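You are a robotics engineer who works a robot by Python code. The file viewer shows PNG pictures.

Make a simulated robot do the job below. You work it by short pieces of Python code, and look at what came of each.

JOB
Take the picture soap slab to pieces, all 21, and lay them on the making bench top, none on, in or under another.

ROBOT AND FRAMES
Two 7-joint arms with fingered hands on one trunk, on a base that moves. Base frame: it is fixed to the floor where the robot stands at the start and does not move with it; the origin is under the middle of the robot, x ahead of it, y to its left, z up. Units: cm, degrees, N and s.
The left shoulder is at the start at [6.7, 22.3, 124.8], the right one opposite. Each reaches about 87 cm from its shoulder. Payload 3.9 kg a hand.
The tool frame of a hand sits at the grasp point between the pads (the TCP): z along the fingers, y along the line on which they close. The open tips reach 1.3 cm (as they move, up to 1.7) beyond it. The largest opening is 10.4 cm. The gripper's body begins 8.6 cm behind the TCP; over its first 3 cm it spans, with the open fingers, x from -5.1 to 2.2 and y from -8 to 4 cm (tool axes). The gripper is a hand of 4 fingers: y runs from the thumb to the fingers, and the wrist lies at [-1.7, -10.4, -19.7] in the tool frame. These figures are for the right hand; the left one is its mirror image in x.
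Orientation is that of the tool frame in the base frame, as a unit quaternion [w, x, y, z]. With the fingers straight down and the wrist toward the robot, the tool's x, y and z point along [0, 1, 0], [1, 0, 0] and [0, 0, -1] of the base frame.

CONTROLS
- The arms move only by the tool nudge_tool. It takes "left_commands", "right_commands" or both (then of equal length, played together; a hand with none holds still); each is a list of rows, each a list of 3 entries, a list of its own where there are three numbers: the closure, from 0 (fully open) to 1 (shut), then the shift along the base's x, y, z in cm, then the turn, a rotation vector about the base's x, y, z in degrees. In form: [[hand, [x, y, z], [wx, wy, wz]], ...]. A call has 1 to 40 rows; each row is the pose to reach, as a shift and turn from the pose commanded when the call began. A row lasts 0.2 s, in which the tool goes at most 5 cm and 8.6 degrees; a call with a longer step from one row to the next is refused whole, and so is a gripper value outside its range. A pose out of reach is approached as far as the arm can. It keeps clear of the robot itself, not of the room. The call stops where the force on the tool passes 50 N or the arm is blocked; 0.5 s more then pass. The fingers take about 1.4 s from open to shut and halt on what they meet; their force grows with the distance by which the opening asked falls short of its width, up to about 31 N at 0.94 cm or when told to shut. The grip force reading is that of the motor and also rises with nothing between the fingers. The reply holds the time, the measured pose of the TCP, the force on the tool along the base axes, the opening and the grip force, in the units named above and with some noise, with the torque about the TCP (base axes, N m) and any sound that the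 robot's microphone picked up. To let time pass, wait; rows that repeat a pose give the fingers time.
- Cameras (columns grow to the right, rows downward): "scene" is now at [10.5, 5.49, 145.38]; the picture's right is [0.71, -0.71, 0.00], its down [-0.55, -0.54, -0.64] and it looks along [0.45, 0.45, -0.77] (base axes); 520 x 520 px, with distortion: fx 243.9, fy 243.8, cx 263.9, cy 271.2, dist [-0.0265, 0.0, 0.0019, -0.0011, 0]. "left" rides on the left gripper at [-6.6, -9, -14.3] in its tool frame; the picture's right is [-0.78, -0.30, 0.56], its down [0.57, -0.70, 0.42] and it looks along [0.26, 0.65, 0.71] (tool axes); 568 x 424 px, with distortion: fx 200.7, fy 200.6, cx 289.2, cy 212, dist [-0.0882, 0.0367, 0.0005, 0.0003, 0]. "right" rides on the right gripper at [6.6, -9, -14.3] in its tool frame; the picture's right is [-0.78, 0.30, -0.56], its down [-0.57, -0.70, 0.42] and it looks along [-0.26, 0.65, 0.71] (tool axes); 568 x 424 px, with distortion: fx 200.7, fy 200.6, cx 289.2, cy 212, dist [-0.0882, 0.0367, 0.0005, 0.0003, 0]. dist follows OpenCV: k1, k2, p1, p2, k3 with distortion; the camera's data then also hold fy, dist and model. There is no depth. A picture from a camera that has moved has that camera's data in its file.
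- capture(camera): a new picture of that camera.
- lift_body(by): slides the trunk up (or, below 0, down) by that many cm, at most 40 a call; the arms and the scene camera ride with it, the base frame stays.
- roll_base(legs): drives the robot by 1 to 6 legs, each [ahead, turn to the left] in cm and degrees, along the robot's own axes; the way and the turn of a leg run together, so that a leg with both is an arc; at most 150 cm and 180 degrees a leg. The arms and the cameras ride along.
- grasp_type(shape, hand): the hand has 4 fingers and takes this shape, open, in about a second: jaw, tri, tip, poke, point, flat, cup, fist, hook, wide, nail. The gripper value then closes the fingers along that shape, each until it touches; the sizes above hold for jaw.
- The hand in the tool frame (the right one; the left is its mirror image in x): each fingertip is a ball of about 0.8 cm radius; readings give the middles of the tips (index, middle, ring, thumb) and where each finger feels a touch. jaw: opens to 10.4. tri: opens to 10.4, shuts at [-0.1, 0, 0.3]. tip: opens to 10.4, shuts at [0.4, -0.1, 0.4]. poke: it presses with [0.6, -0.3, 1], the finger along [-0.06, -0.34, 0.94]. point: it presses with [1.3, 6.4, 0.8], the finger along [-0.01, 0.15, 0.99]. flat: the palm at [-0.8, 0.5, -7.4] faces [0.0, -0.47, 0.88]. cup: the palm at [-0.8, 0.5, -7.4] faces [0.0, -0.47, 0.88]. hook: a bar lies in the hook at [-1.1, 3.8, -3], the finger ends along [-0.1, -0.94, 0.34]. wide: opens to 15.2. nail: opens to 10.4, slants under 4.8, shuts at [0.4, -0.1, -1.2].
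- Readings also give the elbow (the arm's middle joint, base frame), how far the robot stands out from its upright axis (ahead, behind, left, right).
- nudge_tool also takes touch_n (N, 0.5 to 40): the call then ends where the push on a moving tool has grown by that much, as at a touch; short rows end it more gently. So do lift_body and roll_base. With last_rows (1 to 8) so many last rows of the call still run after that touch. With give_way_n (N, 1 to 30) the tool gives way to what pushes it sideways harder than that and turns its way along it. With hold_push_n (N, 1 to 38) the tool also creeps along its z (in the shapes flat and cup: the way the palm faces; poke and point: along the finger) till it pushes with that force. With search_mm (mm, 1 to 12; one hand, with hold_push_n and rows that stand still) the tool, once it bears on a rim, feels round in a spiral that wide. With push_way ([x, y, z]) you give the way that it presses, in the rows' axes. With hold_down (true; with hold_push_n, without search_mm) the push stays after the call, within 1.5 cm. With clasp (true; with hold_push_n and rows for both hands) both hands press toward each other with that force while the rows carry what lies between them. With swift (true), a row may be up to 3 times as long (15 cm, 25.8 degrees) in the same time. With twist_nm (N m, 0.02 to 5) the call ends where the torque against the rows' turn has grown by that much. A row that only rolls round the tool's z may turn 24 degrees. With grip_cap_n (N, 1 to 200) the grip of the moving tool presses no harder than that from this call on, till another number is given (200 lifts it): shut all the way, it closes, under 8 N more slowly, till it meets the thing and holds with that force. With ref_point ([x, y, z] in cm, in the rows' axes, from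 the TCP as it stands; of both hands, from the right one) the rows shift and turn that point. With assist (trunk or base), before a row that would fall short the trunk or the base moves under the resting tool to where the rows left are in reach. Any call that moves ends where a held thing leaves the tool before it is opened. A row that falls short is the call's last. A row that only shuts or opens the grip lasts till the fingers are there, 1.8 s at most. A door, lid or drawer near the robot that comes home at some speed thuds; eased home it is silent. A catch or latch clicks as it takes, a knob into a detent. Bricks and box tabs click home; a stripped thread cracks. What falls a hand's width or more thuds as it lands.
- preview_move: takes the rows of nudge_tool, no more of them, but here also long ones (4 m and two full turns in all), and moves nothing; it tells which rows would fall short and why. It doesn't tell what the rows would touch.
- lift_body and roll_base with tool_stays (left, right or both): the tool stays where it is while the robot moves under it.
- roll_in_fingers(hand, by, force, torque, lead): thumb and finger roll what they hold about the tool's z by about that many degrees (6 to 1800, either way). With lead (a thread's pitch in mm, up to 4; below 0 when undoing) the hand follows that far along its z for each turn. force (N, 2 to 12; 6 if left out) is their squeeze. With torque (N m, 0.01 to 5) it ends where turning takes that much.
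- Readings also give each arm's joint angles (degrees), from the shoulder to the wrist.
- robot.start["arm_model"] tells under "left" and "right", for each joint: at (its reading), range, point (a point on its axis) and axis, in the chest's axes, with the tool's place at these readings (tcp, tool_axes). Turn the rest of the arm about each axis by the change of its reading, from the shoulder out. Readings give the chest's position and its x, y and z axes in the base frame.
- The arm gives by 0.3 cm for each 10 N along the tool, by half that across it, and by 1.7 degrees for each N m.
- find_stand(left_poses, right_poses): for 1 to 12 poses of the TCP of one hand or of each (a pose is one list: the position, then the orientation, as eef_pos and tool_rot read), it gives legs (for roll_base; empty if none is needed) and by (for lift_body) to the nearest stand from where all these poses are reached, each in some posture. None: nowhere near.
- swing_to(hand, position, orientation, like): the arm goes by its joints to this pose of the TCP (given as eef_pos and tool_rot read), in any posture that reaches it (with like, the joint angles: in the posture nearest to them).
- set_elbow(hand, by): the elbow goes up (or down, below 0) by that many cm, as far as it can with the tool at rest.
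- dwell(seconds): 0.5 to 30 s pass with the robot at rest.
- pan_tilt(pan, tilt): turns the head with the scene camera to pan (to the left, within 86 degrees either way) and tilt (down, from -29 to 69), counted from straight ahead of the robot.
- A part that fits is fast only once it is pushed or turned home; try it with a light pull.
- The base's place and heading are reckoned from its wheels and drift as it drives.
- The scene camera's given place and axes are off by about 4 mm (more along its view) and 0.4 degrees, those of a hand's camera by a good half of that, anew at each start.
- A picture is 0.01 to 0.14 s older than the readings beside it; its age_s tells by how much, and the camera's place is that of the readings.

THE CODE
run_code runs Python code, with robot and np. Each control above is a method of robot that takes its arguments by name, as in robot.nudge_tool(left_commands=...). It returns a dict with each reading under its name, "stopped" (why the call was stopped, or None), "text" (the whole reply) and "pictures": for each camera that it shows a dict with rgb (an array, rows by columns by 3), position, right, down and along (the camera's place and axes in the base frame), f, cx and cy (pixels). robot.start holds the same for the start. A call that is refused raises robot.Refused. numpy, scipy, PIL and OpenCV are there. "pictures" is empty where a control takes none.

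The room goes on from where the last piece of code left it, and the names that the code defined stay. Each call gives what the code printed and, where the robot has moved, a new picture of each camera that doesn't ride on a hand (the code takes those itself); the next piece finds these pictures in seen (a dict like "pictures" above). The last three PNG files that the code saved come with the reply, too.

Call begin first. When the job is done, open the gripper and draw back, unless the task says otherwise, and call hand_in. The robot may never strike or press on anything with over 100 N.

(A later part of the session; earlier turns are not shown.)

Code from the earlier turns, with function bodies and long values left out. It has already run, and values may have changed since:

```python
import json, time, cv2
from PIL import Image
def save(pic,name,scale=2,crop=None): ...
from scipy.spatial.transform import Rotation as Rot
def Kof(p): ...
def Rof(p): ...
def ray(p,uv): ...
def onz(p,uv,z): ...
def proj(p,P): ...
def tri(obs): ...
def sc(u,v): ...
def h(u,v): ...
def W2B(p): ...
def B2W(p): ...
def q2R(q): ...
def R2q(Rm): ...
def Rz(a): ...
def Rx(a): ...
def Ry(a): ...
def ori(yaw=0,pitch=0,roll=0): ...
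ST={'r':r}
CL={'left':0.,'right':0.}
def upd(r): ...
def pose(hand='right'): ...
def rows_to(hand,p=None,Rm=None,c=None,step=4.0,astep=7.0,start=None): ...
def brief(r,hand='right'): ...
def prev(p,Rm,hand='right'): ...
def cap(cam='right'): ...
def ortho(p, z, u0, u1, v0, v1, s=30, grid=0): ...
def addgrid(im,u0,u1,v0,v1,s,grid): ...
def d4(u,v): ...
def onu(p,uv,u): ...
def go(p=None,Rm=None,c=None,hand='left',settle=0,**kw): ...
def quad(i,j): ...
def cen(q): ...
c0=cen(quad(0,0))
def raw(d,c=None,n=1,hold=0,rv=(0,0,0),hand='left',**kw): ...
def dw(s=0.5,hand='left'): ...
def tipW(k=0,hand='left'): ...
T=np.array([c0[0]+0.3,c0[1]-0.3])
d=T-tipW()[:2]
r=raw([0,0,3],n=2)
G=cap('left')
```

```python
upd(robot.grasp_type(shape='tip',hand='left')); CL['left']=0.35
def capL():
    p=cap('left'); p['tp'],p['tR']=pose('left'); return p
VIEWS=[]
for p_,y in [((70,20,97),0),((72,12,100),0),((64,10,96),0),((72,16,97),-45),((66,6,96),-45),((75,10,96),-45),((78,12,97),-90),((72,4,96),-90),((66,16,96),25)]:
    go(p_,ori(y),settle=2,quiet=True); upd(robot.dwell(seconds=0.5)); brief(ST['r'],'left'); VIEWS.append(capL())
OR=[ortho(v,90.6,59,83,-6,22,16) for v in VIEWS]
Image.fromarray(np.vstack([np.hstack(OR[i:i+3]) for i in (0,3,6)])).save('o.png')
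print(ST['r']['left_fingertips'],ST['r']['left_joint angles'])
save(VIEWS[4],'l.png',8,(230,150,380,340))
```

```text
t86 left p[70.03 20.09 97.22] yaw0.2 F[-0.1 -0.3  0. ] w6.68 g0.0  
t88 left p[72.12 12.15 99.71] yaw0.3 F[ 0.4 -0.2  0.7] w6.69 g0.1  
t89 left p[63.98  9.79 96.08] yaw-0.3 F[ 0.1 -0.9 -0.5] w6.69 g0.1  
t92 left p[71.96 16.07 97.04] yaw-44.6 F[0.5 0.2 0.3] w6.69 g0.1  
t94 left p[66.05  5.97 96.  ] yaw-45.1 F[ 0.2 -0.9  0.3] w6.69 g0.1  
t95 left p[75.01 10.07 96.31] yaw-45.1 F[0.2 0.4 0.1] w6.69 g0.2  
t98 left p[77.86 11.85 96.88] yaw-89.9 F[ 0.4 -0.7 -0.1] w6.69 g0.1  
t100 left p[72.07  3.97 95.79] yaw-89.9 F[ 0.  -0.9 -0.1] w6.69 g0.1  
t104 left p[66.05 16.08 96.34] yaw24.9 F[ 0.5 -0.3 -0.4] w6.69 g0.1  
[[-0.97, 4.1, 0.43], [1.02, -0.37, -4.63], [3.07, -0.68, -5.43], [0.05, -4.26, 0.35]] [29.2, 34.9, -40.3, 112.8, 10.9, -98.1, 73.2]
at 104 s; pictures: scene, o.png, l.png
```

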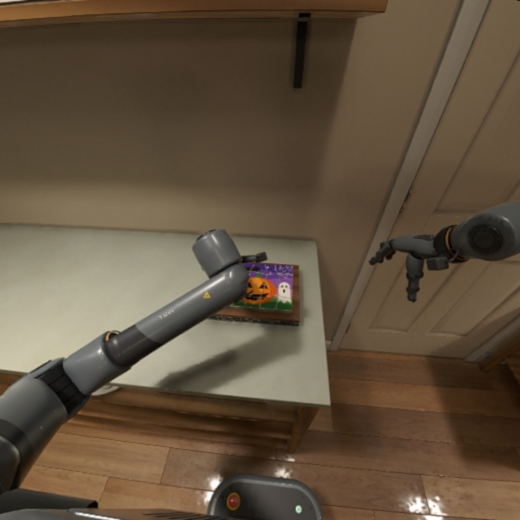

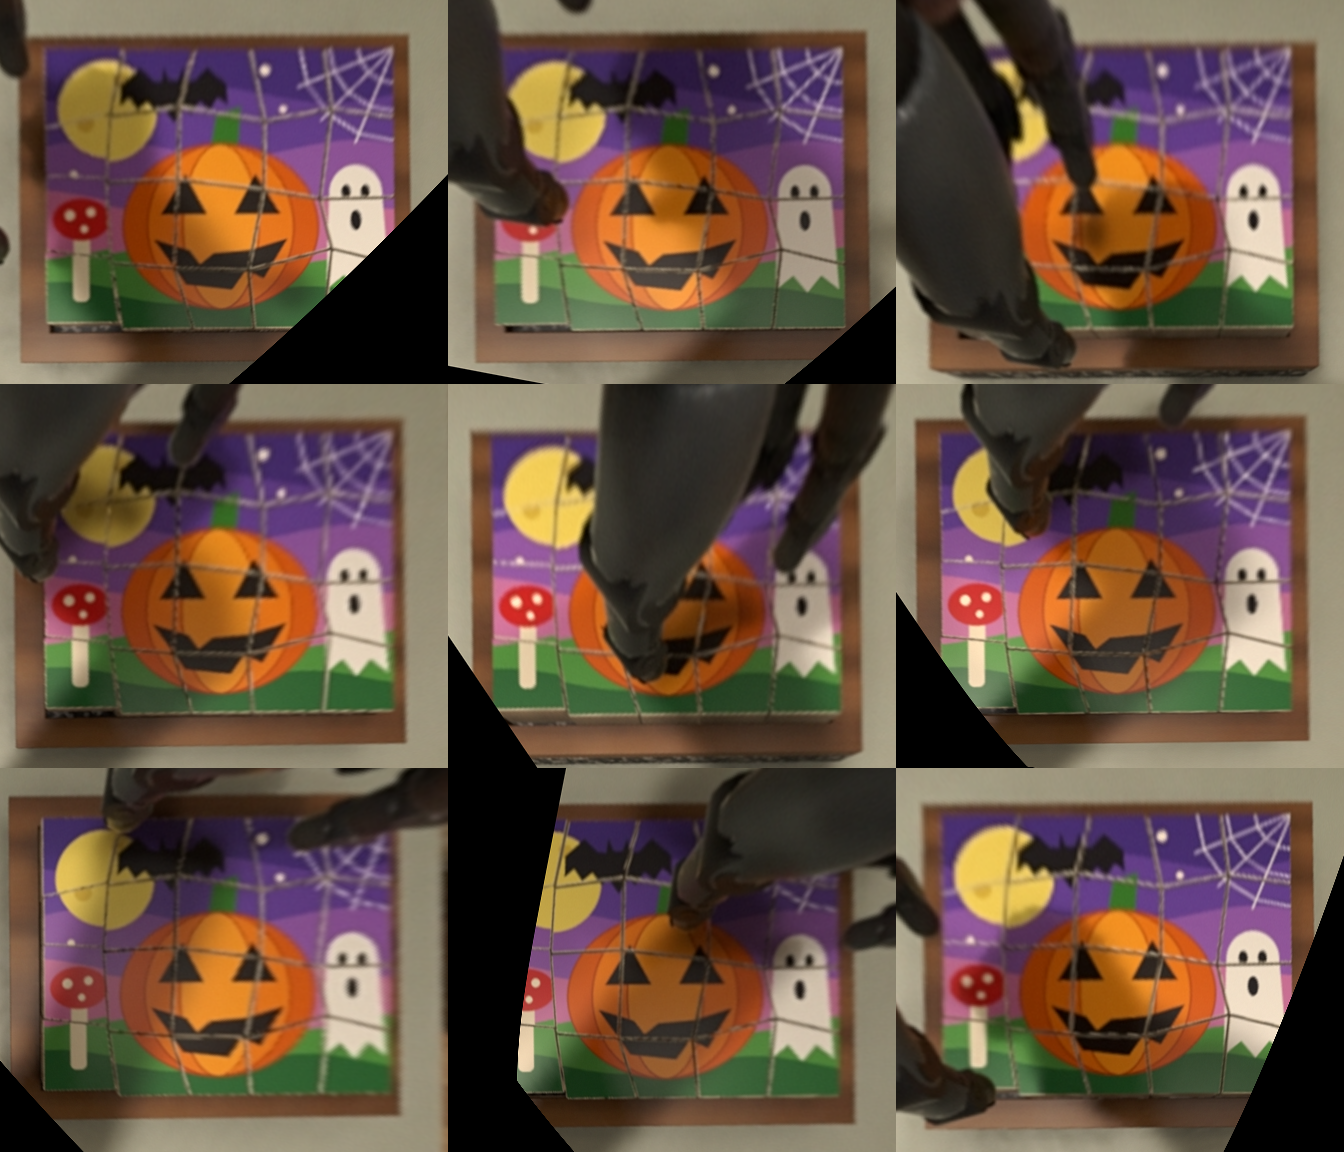

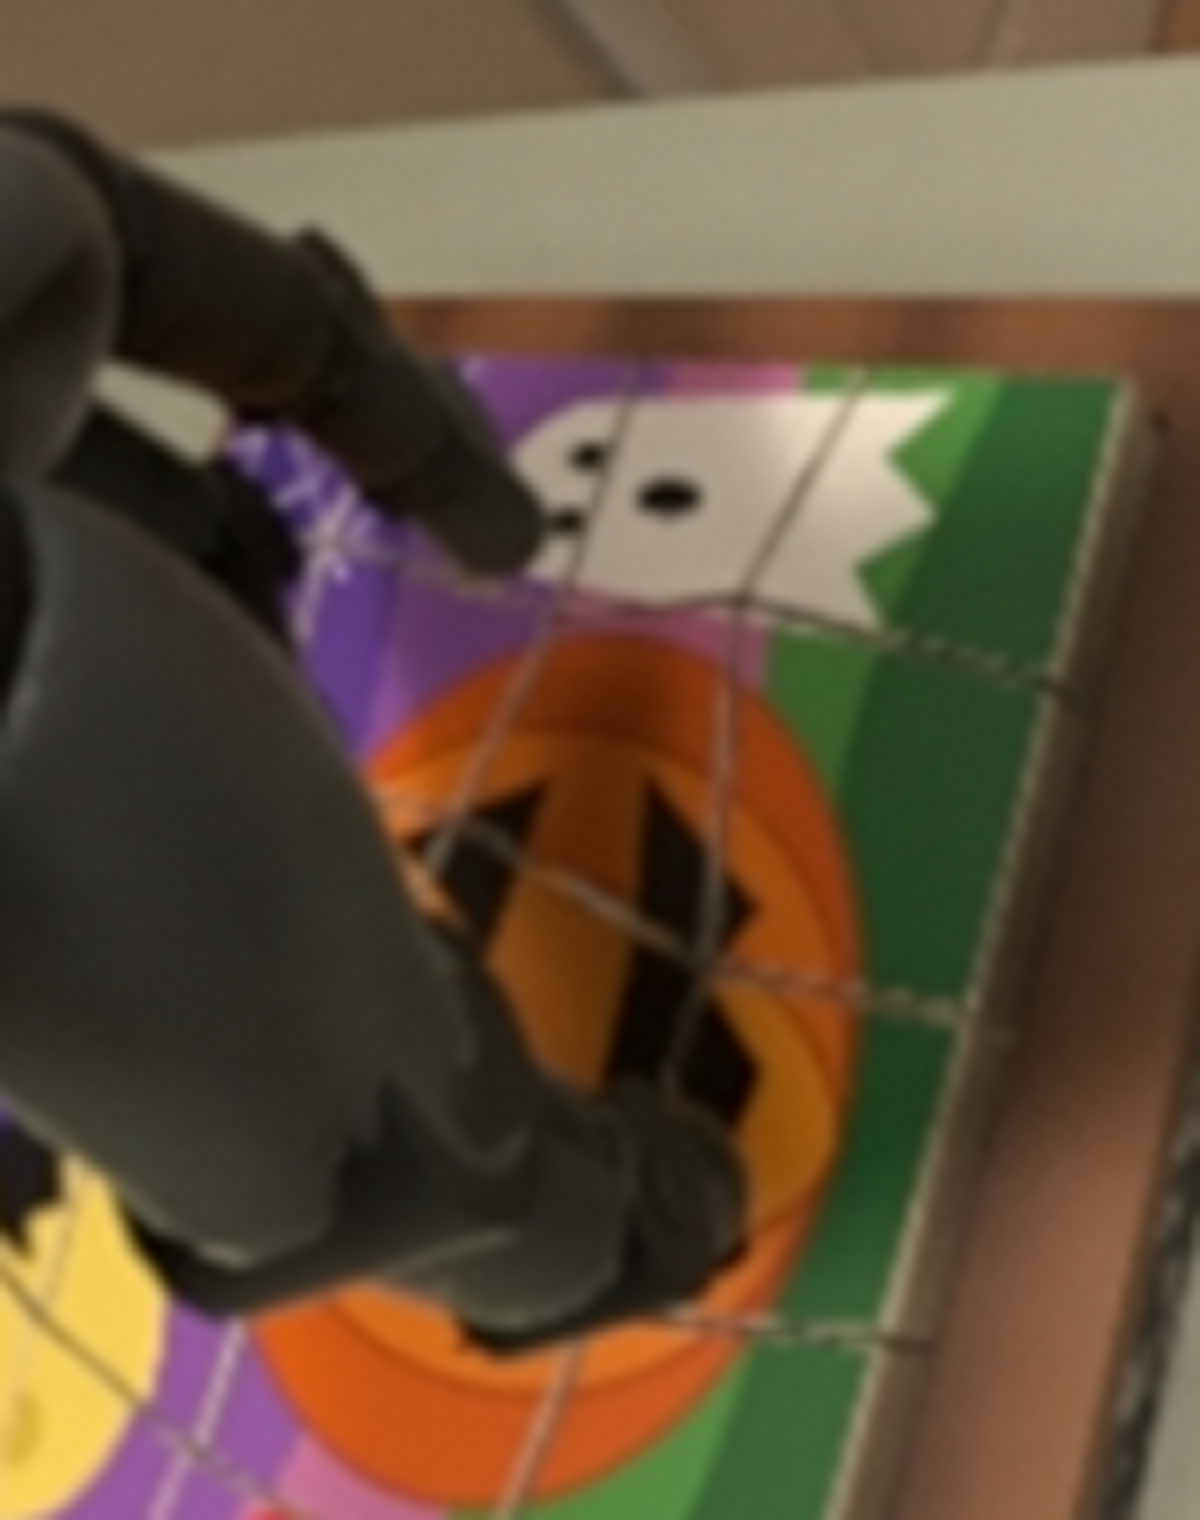

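```python
from scipy.optimize import least_squares
s_=24; EXT=(59,83,-6,22)
OR=[ortho(v,90.6,*EXT,s_) for v in VIEWS]
ref=OR[1]; gref=cv2.cvtColor(ref,cv2.COLOR_RGB2GRAY)
mask=np.zeros_like(gref); mask[int((83-79)*s_):int((83-63.5)*s_),int((22-18)*s_):int((22+2)*s_)]=255
mask[:int((83-68)*s_),:int((22-14)*s_)]=0
pts=cv2.goodFeaturesToTrack(gref,70,0.01,20,mask=mask,blockSize=9)[:,0].astype(int)
def o2w(x,y): return np.array([83-(y+.5)/s_,22-(x+.5)/s_,90.6])
OBS=[]
for k,(x,y) in enumerate(pts):
    t=ref[y-20:y+21,x-20:x+21]
    for i,o in enumerate(OR):
        w=o[y-32:y+33,x-32:x+33]; m=cv2.matchTemplate(w,t,cv2.TM_CCOEFF_NORMED); _,mx,_,(a,b)=cv2.minMaxLoc(m)
        if mx>0.9 and 0<a<24 and 0<b<24:
            da=(m[b,a-1]-m[b,a+1])/(2*(m[b,a-1]-2*mx+m[b,a+1])); db=(m[b-1,a]-m[b+1,a])/(2*(m[b-1,a]-2*mx+m[b+1,a]))
            OBS.append((k,i,proj(VIEWS[i],o2w(x+a-12+da,y+b-12+db))[0]))
print(len(OBS))
def fix(p,m):
    q=dict(p); Rc=Rof(p); q['position']=p['position']+Rc.T@m[:3]
    R2=Rot.from_rotvec(m[3:6],degrees=True).as_matrix()@Rc; q['right'],q['down'],q['along']=R2; return q
P0=np.array([o2w(x,y)[:2] for x,y in pts])
ki=np.array([o[0] for o in OBS]); vi=np.array([o[1] for o in OBS]); uvs=np.array([o[2] for o in OBS])
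def res(x,pv=True):
    m=x[:6]; pl=x[6:9]; dv=x[9:36].reshape(9,3); P=x[36:].reshape(-1,2)
    P3=np.c_[P,pl[0]+pl[1]*(P[:,0]-71)+pl[2]*(P[:,1]-8)]; out=[]
    for i,v in enumerate(VIEWS):
        q=fix(v,m); q['position']=q['position']+dv[i]
        out.append((proj(q,P3[ki[vi==i]])-uvs[vi==i]).ravel()/0.4)
    out+= [m[:3]/0.2,m[3:]/0.25,pl[1:]/0.005,dv.ravel()/0.04,(P-P0).ravel()/5]
    return np.concatenate(out)
x0=np.r_[np.zeros(6),90.6,0,0,np.zeros(27),P0.ravel()]
sol=least_squares(res,x0,loss='soft_l1'); MNT=sol.x[:6]
print(np.round(sol.x[:9],3)); print(np.round(sol.x[9:36].reshape(9,3),2)); print('rms px',np.sqrt(np.mean(res(sol.x)[:2*len(OBS)]**2))*0.4,'shift',np.mean(sol.x[36:].reshape(-1,2)-P0,0))
def capL():
    p=fix(cap('left'),MNT); p['tp'],p['tR']=pose('left'); p['tips']=np.array(ST['r']['left_fingertips']); return p
def drawtips(p,scale=6,crop=(230,150,400,340),extra=None):
    a=cv2.resize(np.ascontiguousarray(p['rgb'][crop[1]:crop[3],crop[0]:crop[2]]),None,fx=scale,fy=scale,interpolation=cv2.INTER_CUBIC)
    a=(255*(a/255.)**0.7).astype(np.uint8)
    f=lambda uv:(int((uv[0]-crop[0]+.5)*scale),int((uv[1]-crop[1]+.5)*scale))
    for k in (0,3):
        P=p['tp']+p['tR']@p['tips'][k]; uv=proj(p,P)[0]; d=(P-p['position'])@p['along']
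        cv2.circle(a,f(uv),int(0.8*p['f']/d*scale),(0,255,255),1)
    if extra is not None:
        for uv in proj(p,extra): cv2.circle(a,f(uv),3,(255,0,0),-1)
    return a
Image.fromarray(drawtips(capL())).save('l.png')
```

```text
439
[-2.1200e-01  6.2000e-02  9.3000e-02 -1.4300e-01 -2.3700e-01 -1.1500e-01
  9.0526e+01  1.0000e-03  1.0000e-03]
[[ 0.04 -0.03 -0.03]
 [ 0.07 -0.   -0.02]
 [-0.02  0.05  0.02]
 [-0.02  0.    0.01]
 [ 0.02 -0.05  0.02]
 [-0.03  0.02 -0.08]
 [-0.02  0.04  0.06]
 [ 0.05 -0.03  0.04]
 [-0.04  0.   -0.03]]
rms px 0.2796260677340747 shift [0.15174796 0.13030956]
at 104 s; pictures: l.png
```

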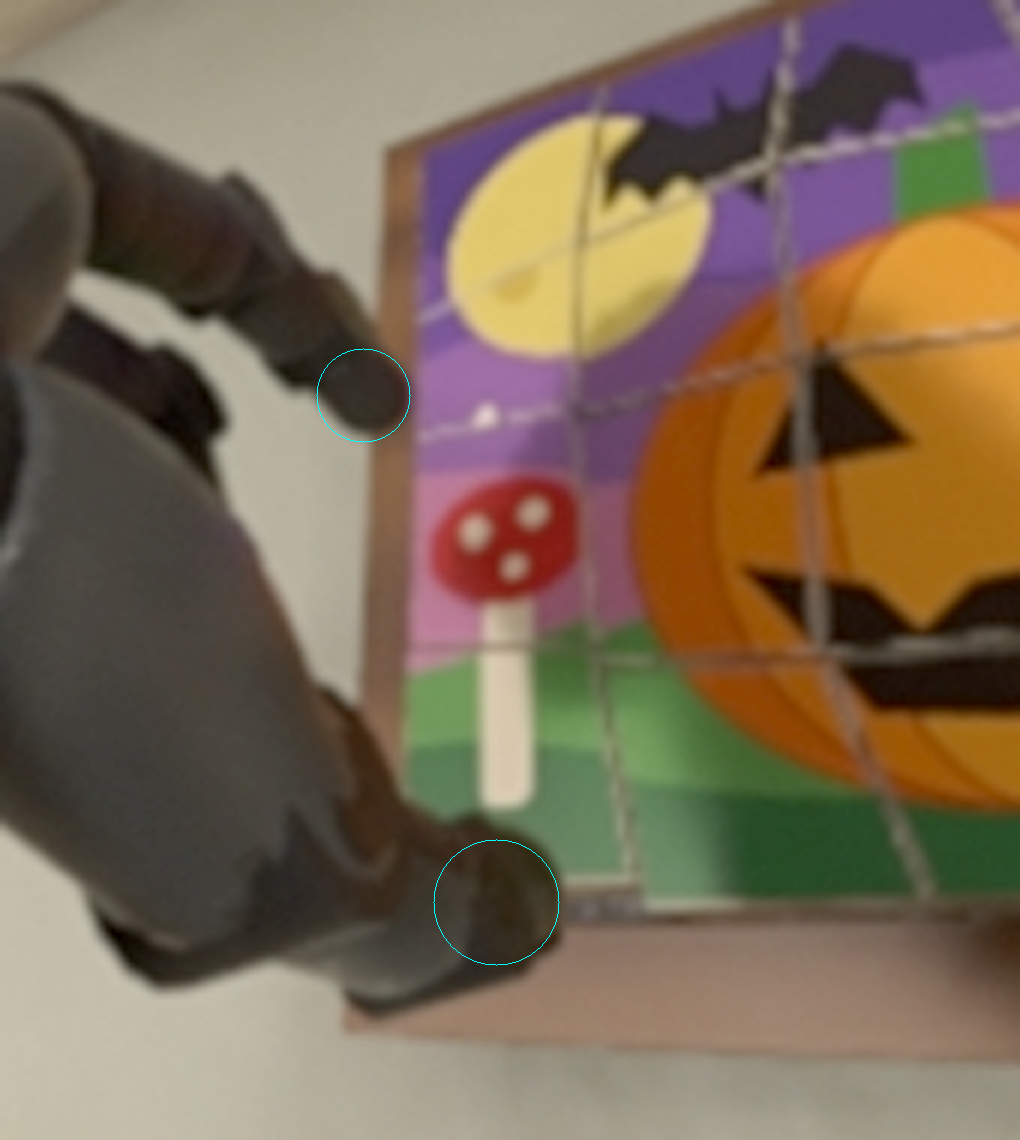

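```python
ZT=90.55
V1=fix(VIEWS[1],MNT); V0=fix(VIEWS[0],MNT)
REF1=ortho(V1,ZT,57,85,-10,24,32); REF0=ortho(V0,ZT,57,85,-10,24,32)
REF=REF1.copy(); REF[:,:300]=REF0[:,:300]
Image.fromarray(addgrid(REF,57,85,-10,24,32,2)).save('o.png')
def goto(p,Rm=None,tol=0.12,tries=3,quiet=True,**kw):
    r=go(p,Rm,settle=1,quiet=True,**kw)
    for i in range(tries):
        if r['stopped']: break
        e=np.array(p)-pose('left')[0]
        if np.abs(e).max()<tol: break
        r=raw(e*0.8,hold=1)
    if not quiet: brief(r,'left')
    return r
go([60.5,5,96],ori(-45),quiet=True)
r=raw([0,0,0],c=1.0,hold=1,grip_cap_n=10); brief(r,'left'); print(r['left_fingertips'])
goto([60.9,4.0,92.0],ori(-45),quiet=False); print(tipW(0),tipW(3))
save(capL(),'l.png')
```

```text
t110 left p[60.64  4.99 95.74] yaw-45.0 F[ 0.3 -1.1 -0.2] w0.01 g7.1  
[[-0.64, 0.39, 0.55], [1.02, -0.37, -4.63], [3.07, -0.68, -5.43], [0.0, -0.8, 0.25]]
t114 left p[60.66  4.03 91.88] yaw-45.0 F[0.9 0.5 0.3] w0.01 g9.9  
[60.1473146   3.39652525 91.50137309] [60.31621096  4.72593039 91.58234225]
at 115 s; pictures: scene, o.png, l.png
```

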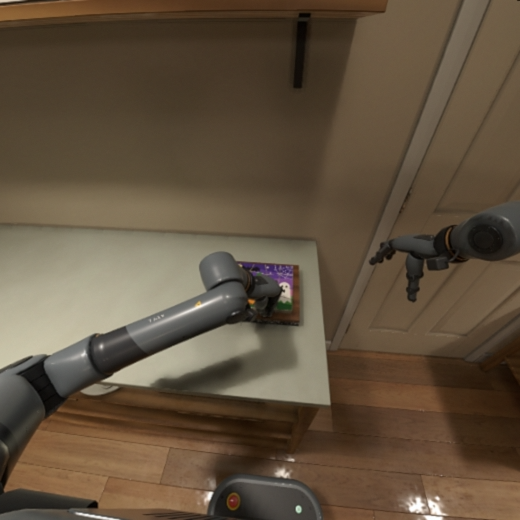

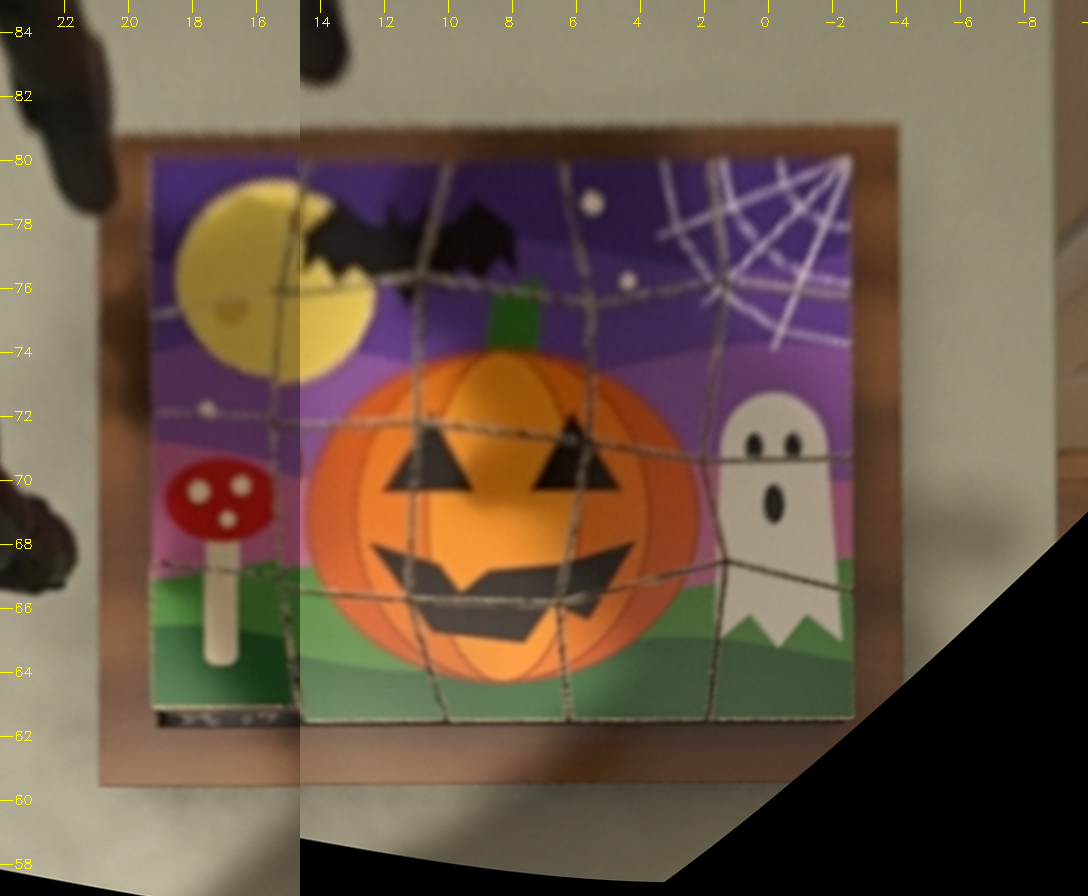

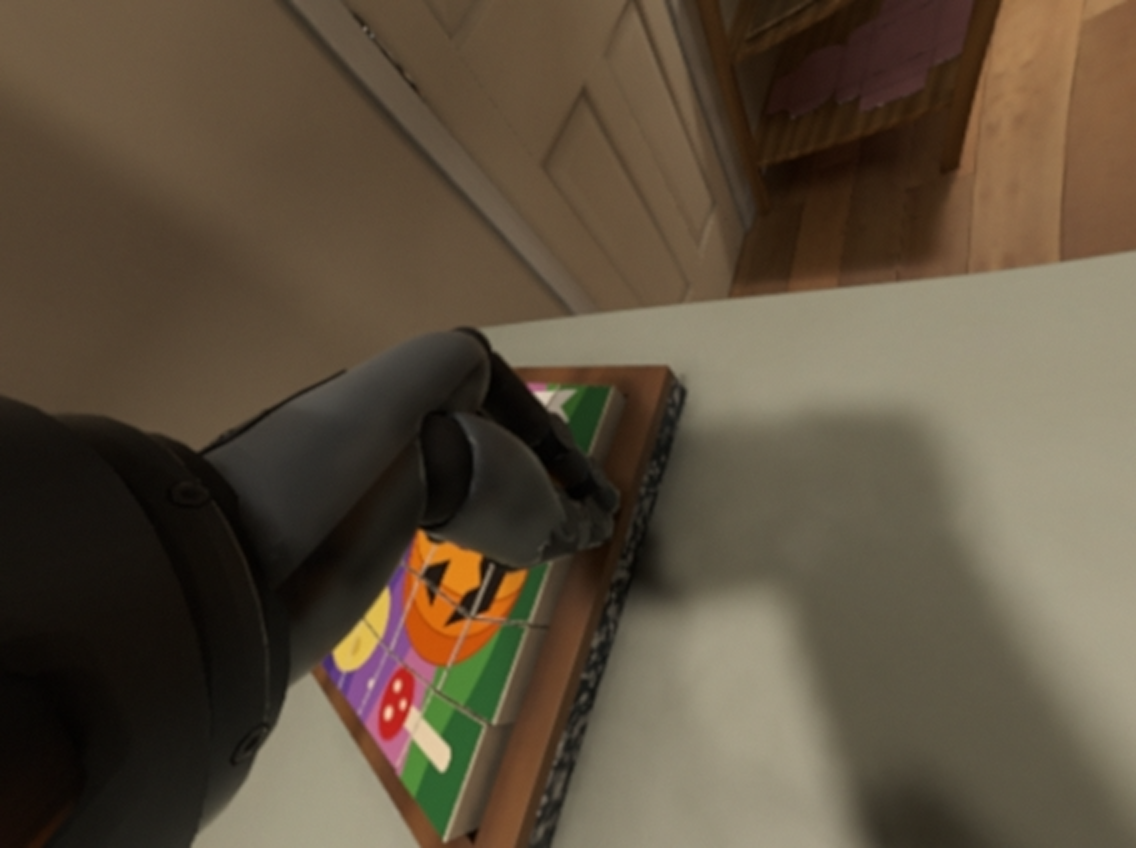

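```python
def pw(l): return np.array([(85-y/32,24-x/32) for x,y in l])
px=[[(152,720),(302,720),(447,720),(570,720),(710,718),(853,718)],
[(153,577),(281,591),(412,600),(560,602),(726,561),(853,591)],
[(153,424),(275,426),(416,423),(590,441),(705,461),(852,458)],
[(152,322),(280,294),(421,277),(591,303),(724,281),(851,295)],
[(150,163),(306,163),(449,161),(564,160),(711,158),(850,157)]]
NODE=np.array([pw(row) for row in px])
Q={(i,j):quad(i,j) for i in range(4) for j in range(5)}
Q[0,0]=pw([(152,707),(298,708),(279,576),(153,563)]); Q[1,0]=pw([(153,563),(279,576),(273,415),(153,412)])
Q[2,0]=pw([(153,412),(273,415),(280,288),(152,316)]); Q[3,0]=pw([(152,316),(280,288),(305,158),(150,157)])
QREF={k:v.copy() for k,v in Q.items()}
print(Q[0,3],Q[0,4])
def tips2(): print('  idx',np.round(tipW(0),2),'thumb',np.round(tipW(3),2))
p=pose('left')[0]; m=(tipW(0)+tipW(3))/2
goto(p+[61.0-m[0],4.0-m[1],-0.6],ori(-45),quiet=False); tips2()
r=raw([0,0,-1.8],n=15,touch_n=2); brief(r,'left'); tips2()
dw(); tips2()
```

```text
[[62.5      6.1875 ]
 [62.5625   1.8125 ]
 [67.46875  1.3125 ]
 [66.1875   6.5    ]] [[62.5625   1.8125 ]
 [62.5625  -2.65625]
 [66.53125 -2.65625]
 [67.46875  1.3125 ]]
t117 left p[61.35  3.94 91.33] yaw-45.0 F[ 0.4 -0.3  0.6] w0.01 g10.0  
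  idx [60.85  3.3  90.95] thumb [61.23  4.5  91.15]
t119 left p[61.44  4.01 90.67] yaw-45.0 F[-0.  -0.5  0.1] w0.01 g10.1 STOP:stopped in row 8 (left hand): the force on the tool changed by as much as was asked; the commanded pose now lies on the row's line, as far along as the tool got 
  idx [60.93  3.37 90.29] thumb [61.3   4.56 90.48]
t120 left p[61.45  4.01 90.67] yaw-45.0 F[-0.5  0.2  0.3] w0.01 g9.7  
  idx [60.94  3.37 90.29] thumb [61.31  4.56 90.48]
at 120 s; pictures: scene
```

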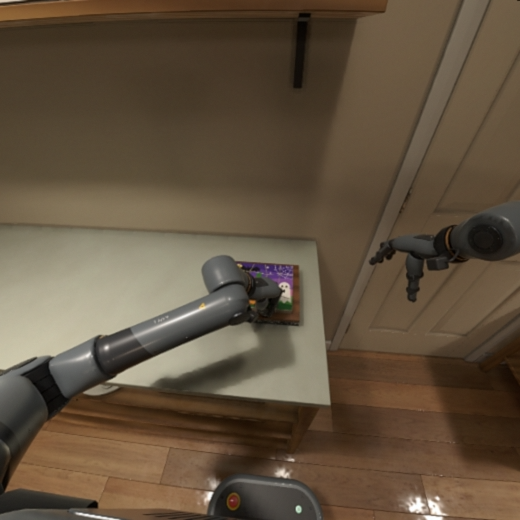

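```python
r=raw([0,0,0],n=1,hold=5,hold_push_n=2); brief(r,'left'); tips2()
dw(); tips2()
```

```text
t124 left p[61.44  4.01 90.66] yaw-45.0 F[0.5 0.8 2.2] w0.01 g9.6  
  idx [60.93  3.37 90.28] thumb [61.3   4.56 90.47]
t124 left p[61.44  4.01 90.65] yaw-45.0 F[ 0.8 -0.2  2.4] w0.01 g10.3  
  idx [60.93  3.37 90.27] thumb [61.3   4.56 90.46]
at 125 s; pictures: scene
```

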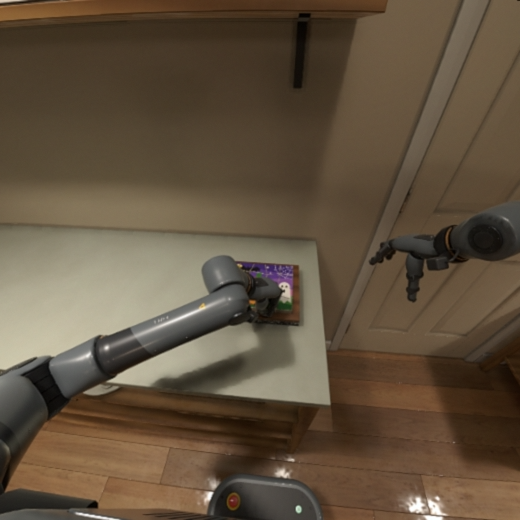

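```python
r=raw([0,0,0.2],hold=1); brief(r,'left'); tips2()
r=raw([1.1,0,0],n=11,touch_n=3); brief(r,'left'); tips2()
r=raw([-0.6,0,0.1]); r=raw([0,0,4]); 
go([70,10,97],ori(0),settle=2); G=capL()
Image.fromarray(ortho(G,ZT,57,85,-10,24,32,2)).save('o.png')
```

```text
t128 left p[61.52  4.15 90.52] yaw-45.0 F[ 1.1 -0.5  0.5] w0.01 g9.8  
  idx [61.01  3.51 90.14] thumb [61.38  4.7  90.33]
t130 left p[62.45  4.01 90.6 ] yaw-45.0 F[-2.8 -0.7  0.2] w0.01 g10.1  
  idx [61.97  3.49 90.33] thumb [62.34  4.55 90.38]
t135 left p[70.04 10.03 97.02] yaw-0.1 F[0.2 1.  0.1] w0.01 g10.0
at 136 s; pictures: scene, o.png
```

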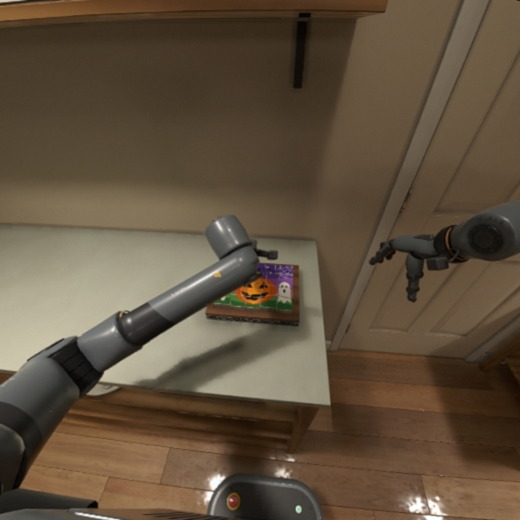

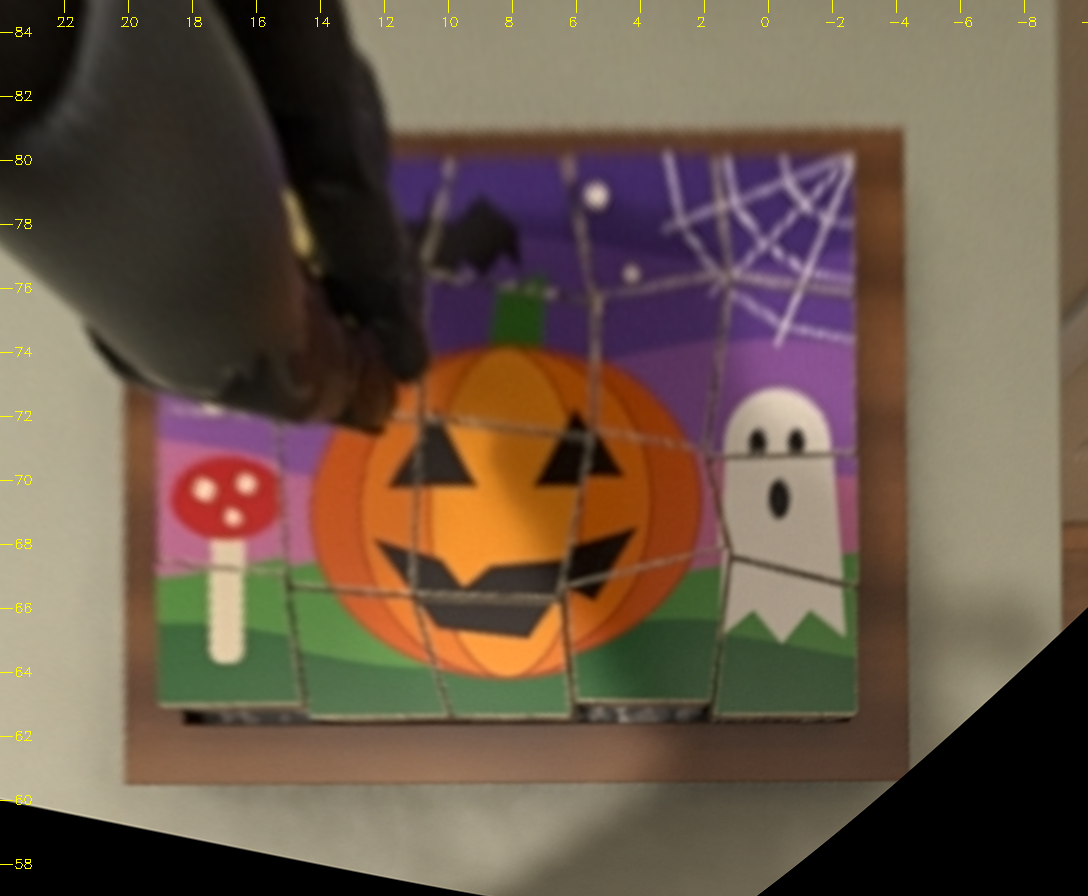

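```python
Rm=ori(20); tp=np.array(ST['r']['left_fingertips']); print(tp)
th=Rm@tp[3]; ix=Rm@tp[0]; print(th,ix)
P=np.array([68.0,-4.2,90.45])-th
goto(P+[0,0,4],Rm); goto(P+[0,0,0.9],Rm,quiet=False); tips2()
r=raw([0,0,-0.9],n=6,touch_n=3); brief(r,'left'); tips2()
r=raw([0,1.4,0],n=14,touch_n=3); brief(r,'left'); tips2()
r=raw([0,-0.6,0.1]); r=raw([0,0,4]); 
go([70,8,97],ori(0),settle=2); G=capL()
Image.fromarray(ortho(G,ZT,57,85,-10,24,32,2)).save('o.png')
```

```text
[[-0.68  0.26  0.45]
 [ 1.08 -0.36 -4.57]
 [ 3.05 -0.72 -5.53]
 [ 0.14 -0.72  0.28]]
[-0.72446151 -0.11469754 -0.28      ] [ 0.47689378 -0.55006574 -0.45      ]
t141 left p[68.75 -4.05 91.65] yaw20.1 F[ 0.3 -0.3  0.4] w0.01 g10.3  
  idx [69.29 -4.61 91.24] thumb [68.   -4.1  91.49]
t143 left p[68.8  -4.18 90.74] yaw20.1 F[ 0.  -0.7  0.2] w0.01 g10.1  
  idx [69.14 -4.87 90.4 ] thumb [68.39 -4.04 90.58]
t146 left p[68.71 -3.28 90.83] yaw20.1 F[ 0.4 -1.7  0.1] w0.01 g10.1 STOP:stopped in row 14 (left hand): the force on the tool changed by as much as was asked; the commanded pose now lies on the row's line, as far along as the tool got 
  idx [69.05 -3.91 90.54] thumb [68.3  -3.14 90.67]
t149 left p[69.95  7.62 96.54] yaw0.2 F[-0.  -0.5  0.2] w0.01 g10.0
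at 149 s; pictures: scene, o.png
```

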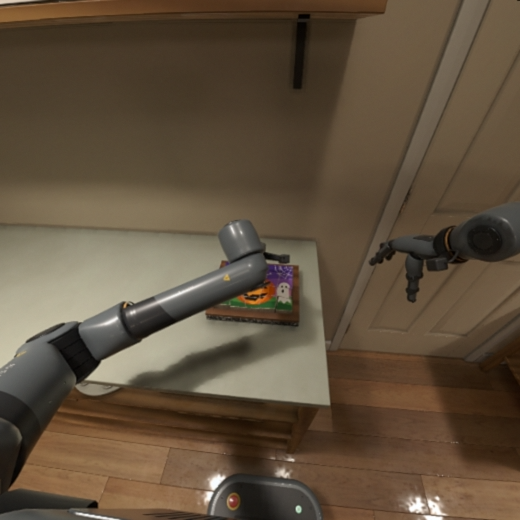

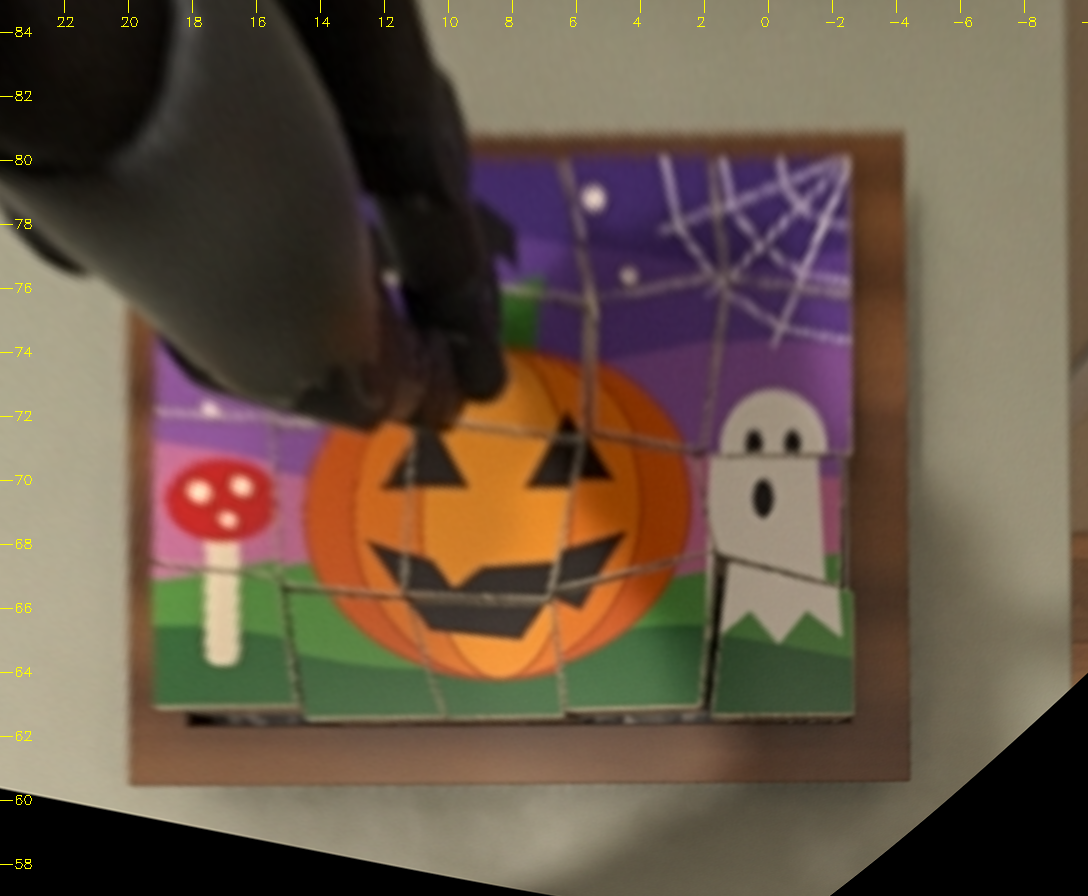

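```python
Q[0,4]=pw([(711,716),(853,716),(853,590),(726,560)])
def tipmodel(w):
    # ball centres for opening w (tip shape)
    return np.array([-0.85-0.03*w,0.6+0.5*w,0.39]),np.array([0.04,-0.87-0.5*w,0.30])
def plan_pinch(a,b,zc):
    # a: thumb contact, b: index contact (u,v); zc: ball centre height
    a=np.array(a);b=np.array(b); w=np.linalg.norm(b-a); ix,th=tipmodel(w); d=ix-th
    yaw=np.degrees(np.arctan2(b[1]-a[1],b[0]-a[0]))-np.degrees(np.arctan2(d[0],d[1]))
    Rm=ori(yaw)@Rx(-np.degrees(np.arctan2(d[2],d[1])))
    return np.r_[(a+b)/2,zc]-Rm@((ix+th)/2),Rm,w,yaw
def c_of(w): return float(np.clip(1-w/10.4,0,1))
P,Rm,w,yaw=plan_pinch(Q[0,4][0],Q[0,4][2],90.15); print(P,w,yaw,Rm@tipmodel(w)[0],Rm@tipmodel(w)[1])
r=raw([0,0,0],c=c_of(w+1.2),hold=1,grip_cap_n=8)
goto(P+[0,0,4],Rm); goto(P+[0,0,1.5],Rm,quiet=False); tips2()
G=capL()
Image.fromarray(drawtips(G,extra=np.c_[Q[0,4],np.full(4,ZT)])).save('l.png')
```

```text
[65.01253629 -0.14466866 90.49661571] 5.932563737542143 -40.20710128483802 [ 2.06343339 -3.09019467 -0.34661571] [-2.90100597  2.50453199 -0.34661571]
t153 left p[ 6.494e+01 -3.000e-02  9.205e+01] yaw-40.1 F[-0.5  0.4  0. ] w7.26 g0.2  
  idx [67.43 -3.58 91.65] thumb [61.44  2.87 91.67]
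at 153 s; pictures: scene, l.png
```

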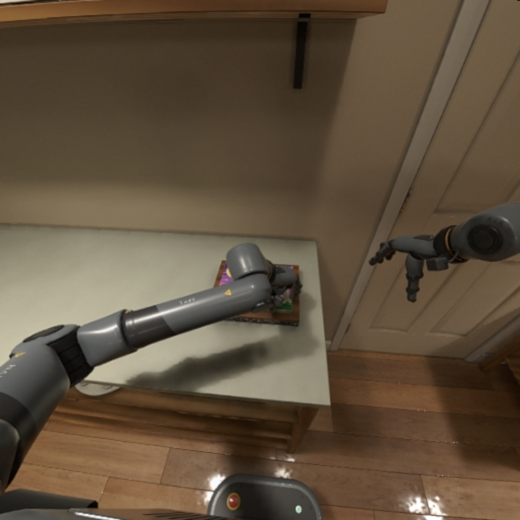

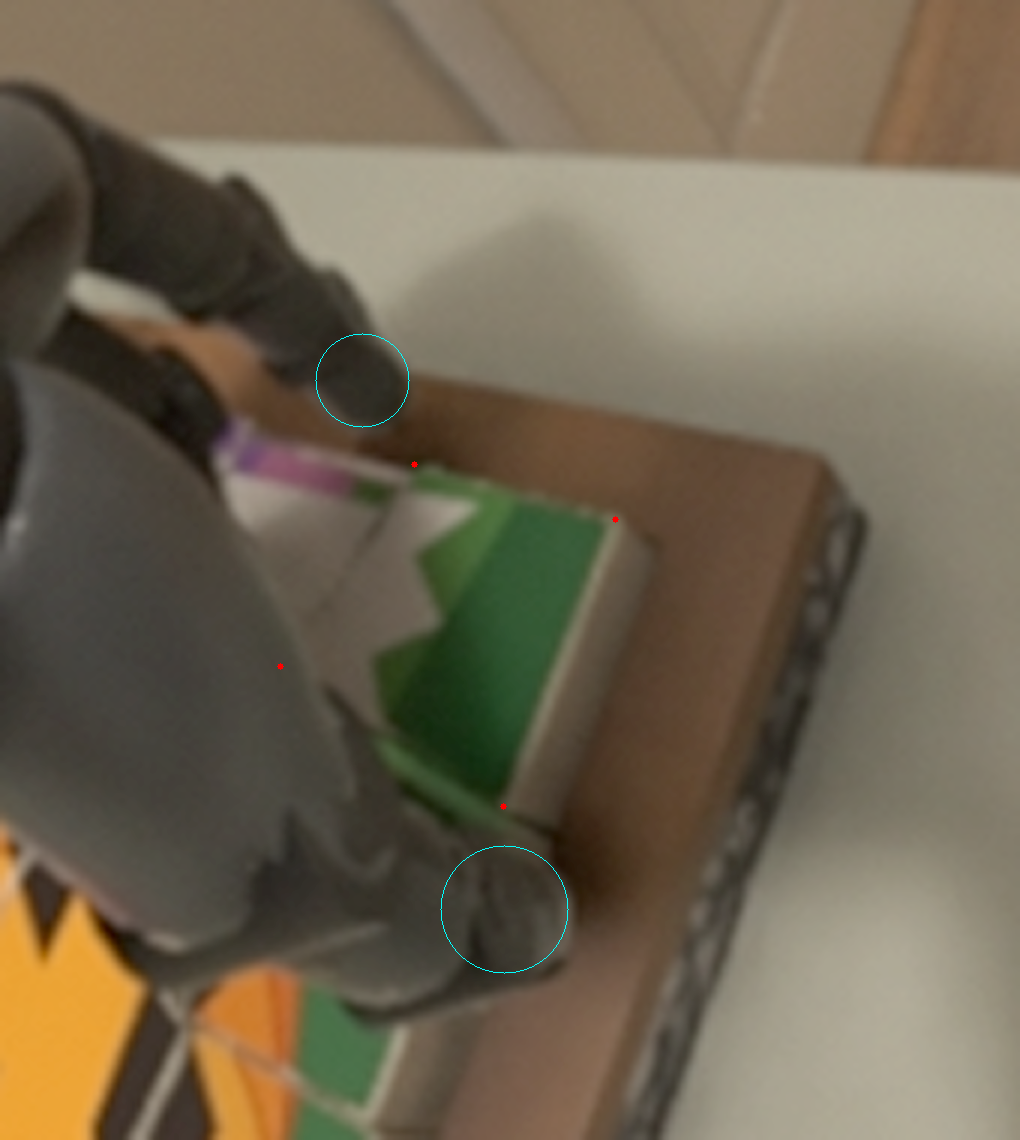

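```python
np.set_printoptions(suppress=True)
e=P-pose('left')[0]
r=raw([e[0],e[1],-2.0],n=14,touch_n=3); brief(r,'left'); tips2()
r=raw([0,0,0],hold=3,hold_push_n=2); brief(r,'left'); tips2()
G=capL()
Image.fromarray(drawtips(G,extra=np.c_[Q[0,4],np.full(4,ZT)])).save('l.png')
save(cap('right'),'r.png',6,(130,70,290,210))
```

```text
t156 left p[64.92 -0.12 90.53] yaw-40.1 F[-0.2 -0.5  1. ] w7.29 g0.0 STOP:stopped in row 14 (left hand): the force on the tool changed by as much as was asked; the commanded pose now lies on the row's line, as far along as the tool got {'left_touch': [None, None, None, [-0.4, -5.08, 1.23]]}
  idx [67.41 -3.67 90.12] thumb [61.42  2.78 90.16]
t157 left p[64.91 -0.17 90.54] yaw-40.3 F[ 0.6 -0.1  3.2] w7.23 g6.6  {'left_touch': [None, None, None, [-0.37, -5.05, 1.24]]}
  idx [67.39 -3.73 90.13] thumb [61.5   2.64 90.24]
at 157 s; pictures: scene, l.png, r.png
```

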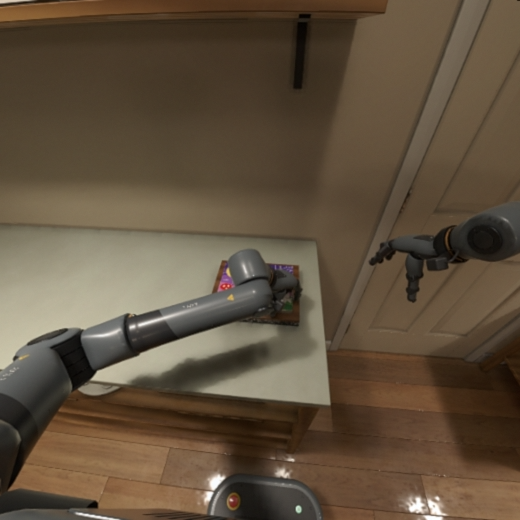

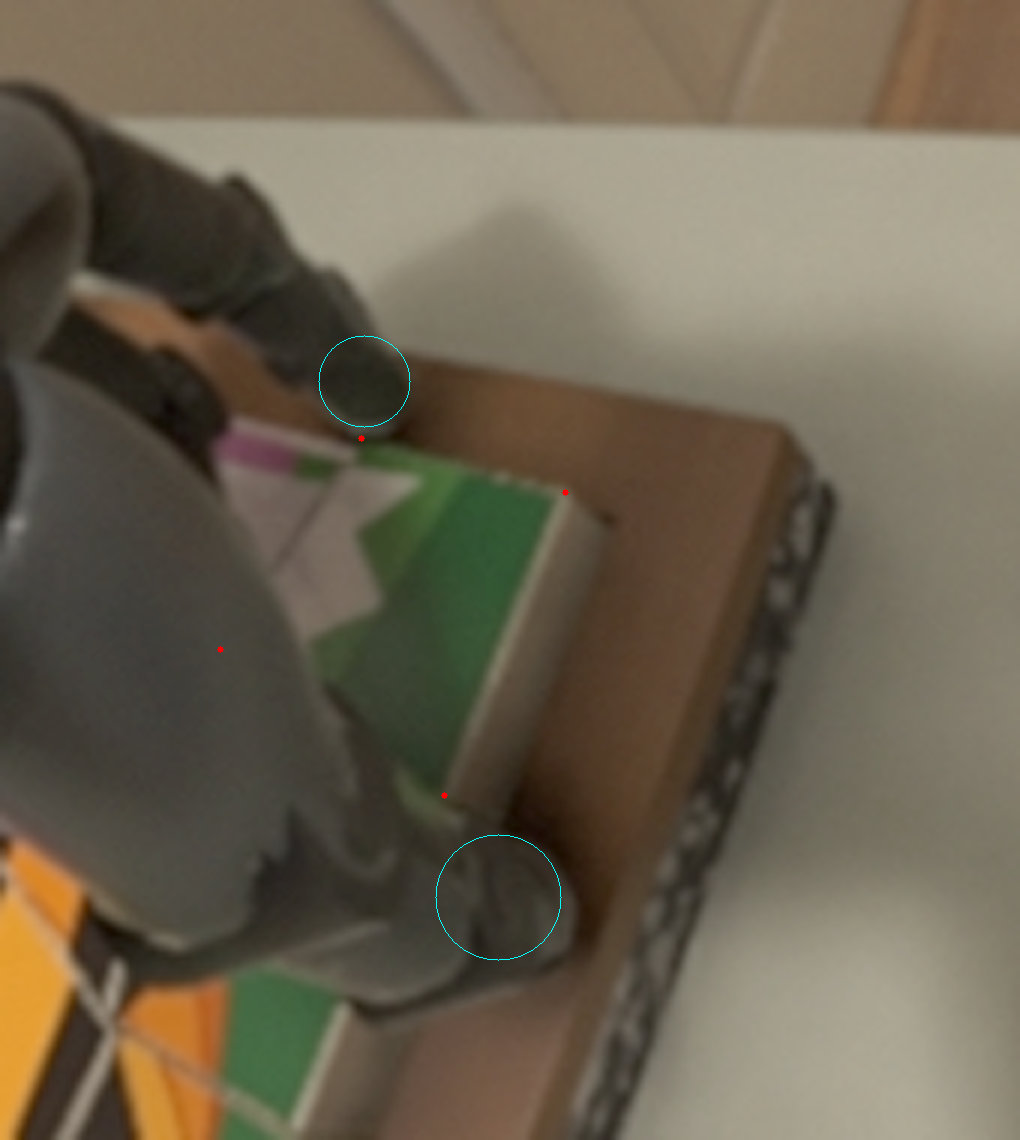

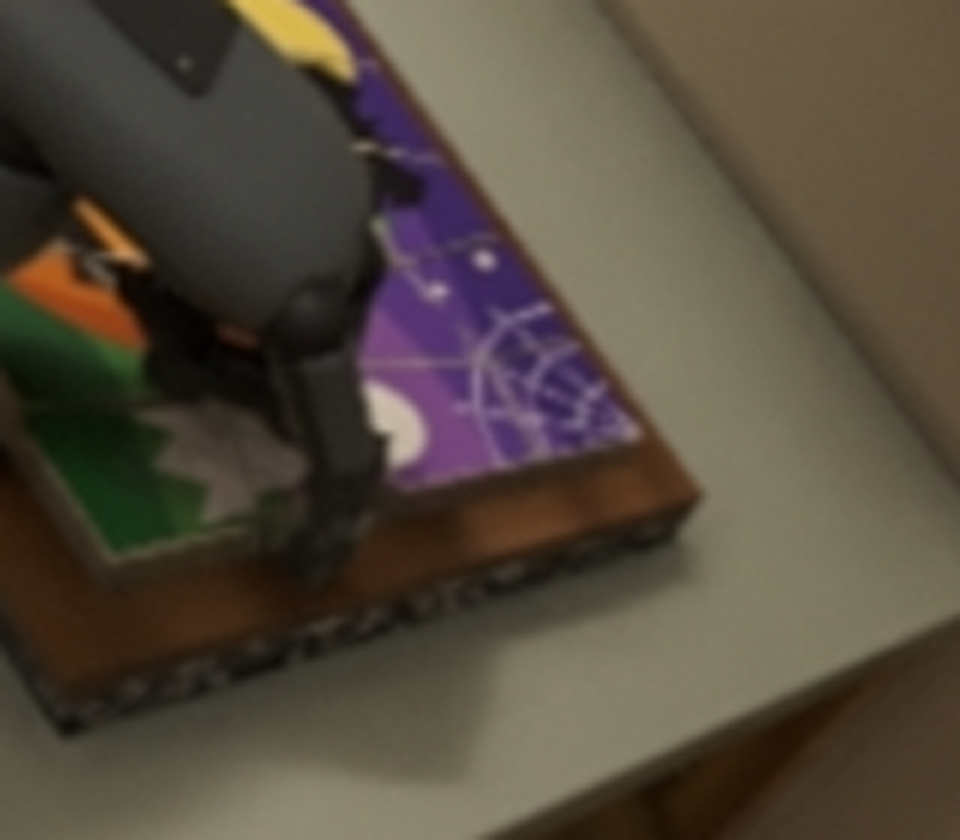

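```python
r=raw([0,0,0.1],hold=1); brief(r,'left'); tips2()
r=raw([0,0,0],c=1.0,hold=2,grip_cap_n=8); brief(r,'left'); tips2()
dw(); tips2()
G=capL()
Image.fromarray(drawtips(G,extra=np.c_[Q[0,4],np.full(4,ZT)])).save('l.png')
```

```text
t158 left p[64.95 -0.16 90.45] yaw-40.1 F[0.3 0.5 0.1] w7.39 g0.1 STOP:stopped in row 2 (left hand): the held thing left the tool; the commanded pose is now the measured one 
  idx [67.44 -3.71 90.04] thumb [61.48  2.78 90.16]
t160 left p[64.76 -0.34 90.67] yaw-40.3 F[-2.  -1.5  1.6] w4.53 g7.5  {'left_touch': [[-0.43, 2.43, 0.42], None, None, [0.15, -2.83, 0.45]]}
  idx [66.21 -2.84 90.27] thumb [62.39  1.67 90.32]
t161 left p[64.68 -0.52 90.59] yaw-40.3 F[-2.9 -3.2  2. ] w4.06 g8.3  {'left_touch': [[-0.46, 2.23, 0.44], None, None, [0.24, -2.64, 0.38]]}
  idx [66.05 -2.84 90.27] thumb [62.38  1.38 90.23]
at 161 s; pictures: scene, l.png
```

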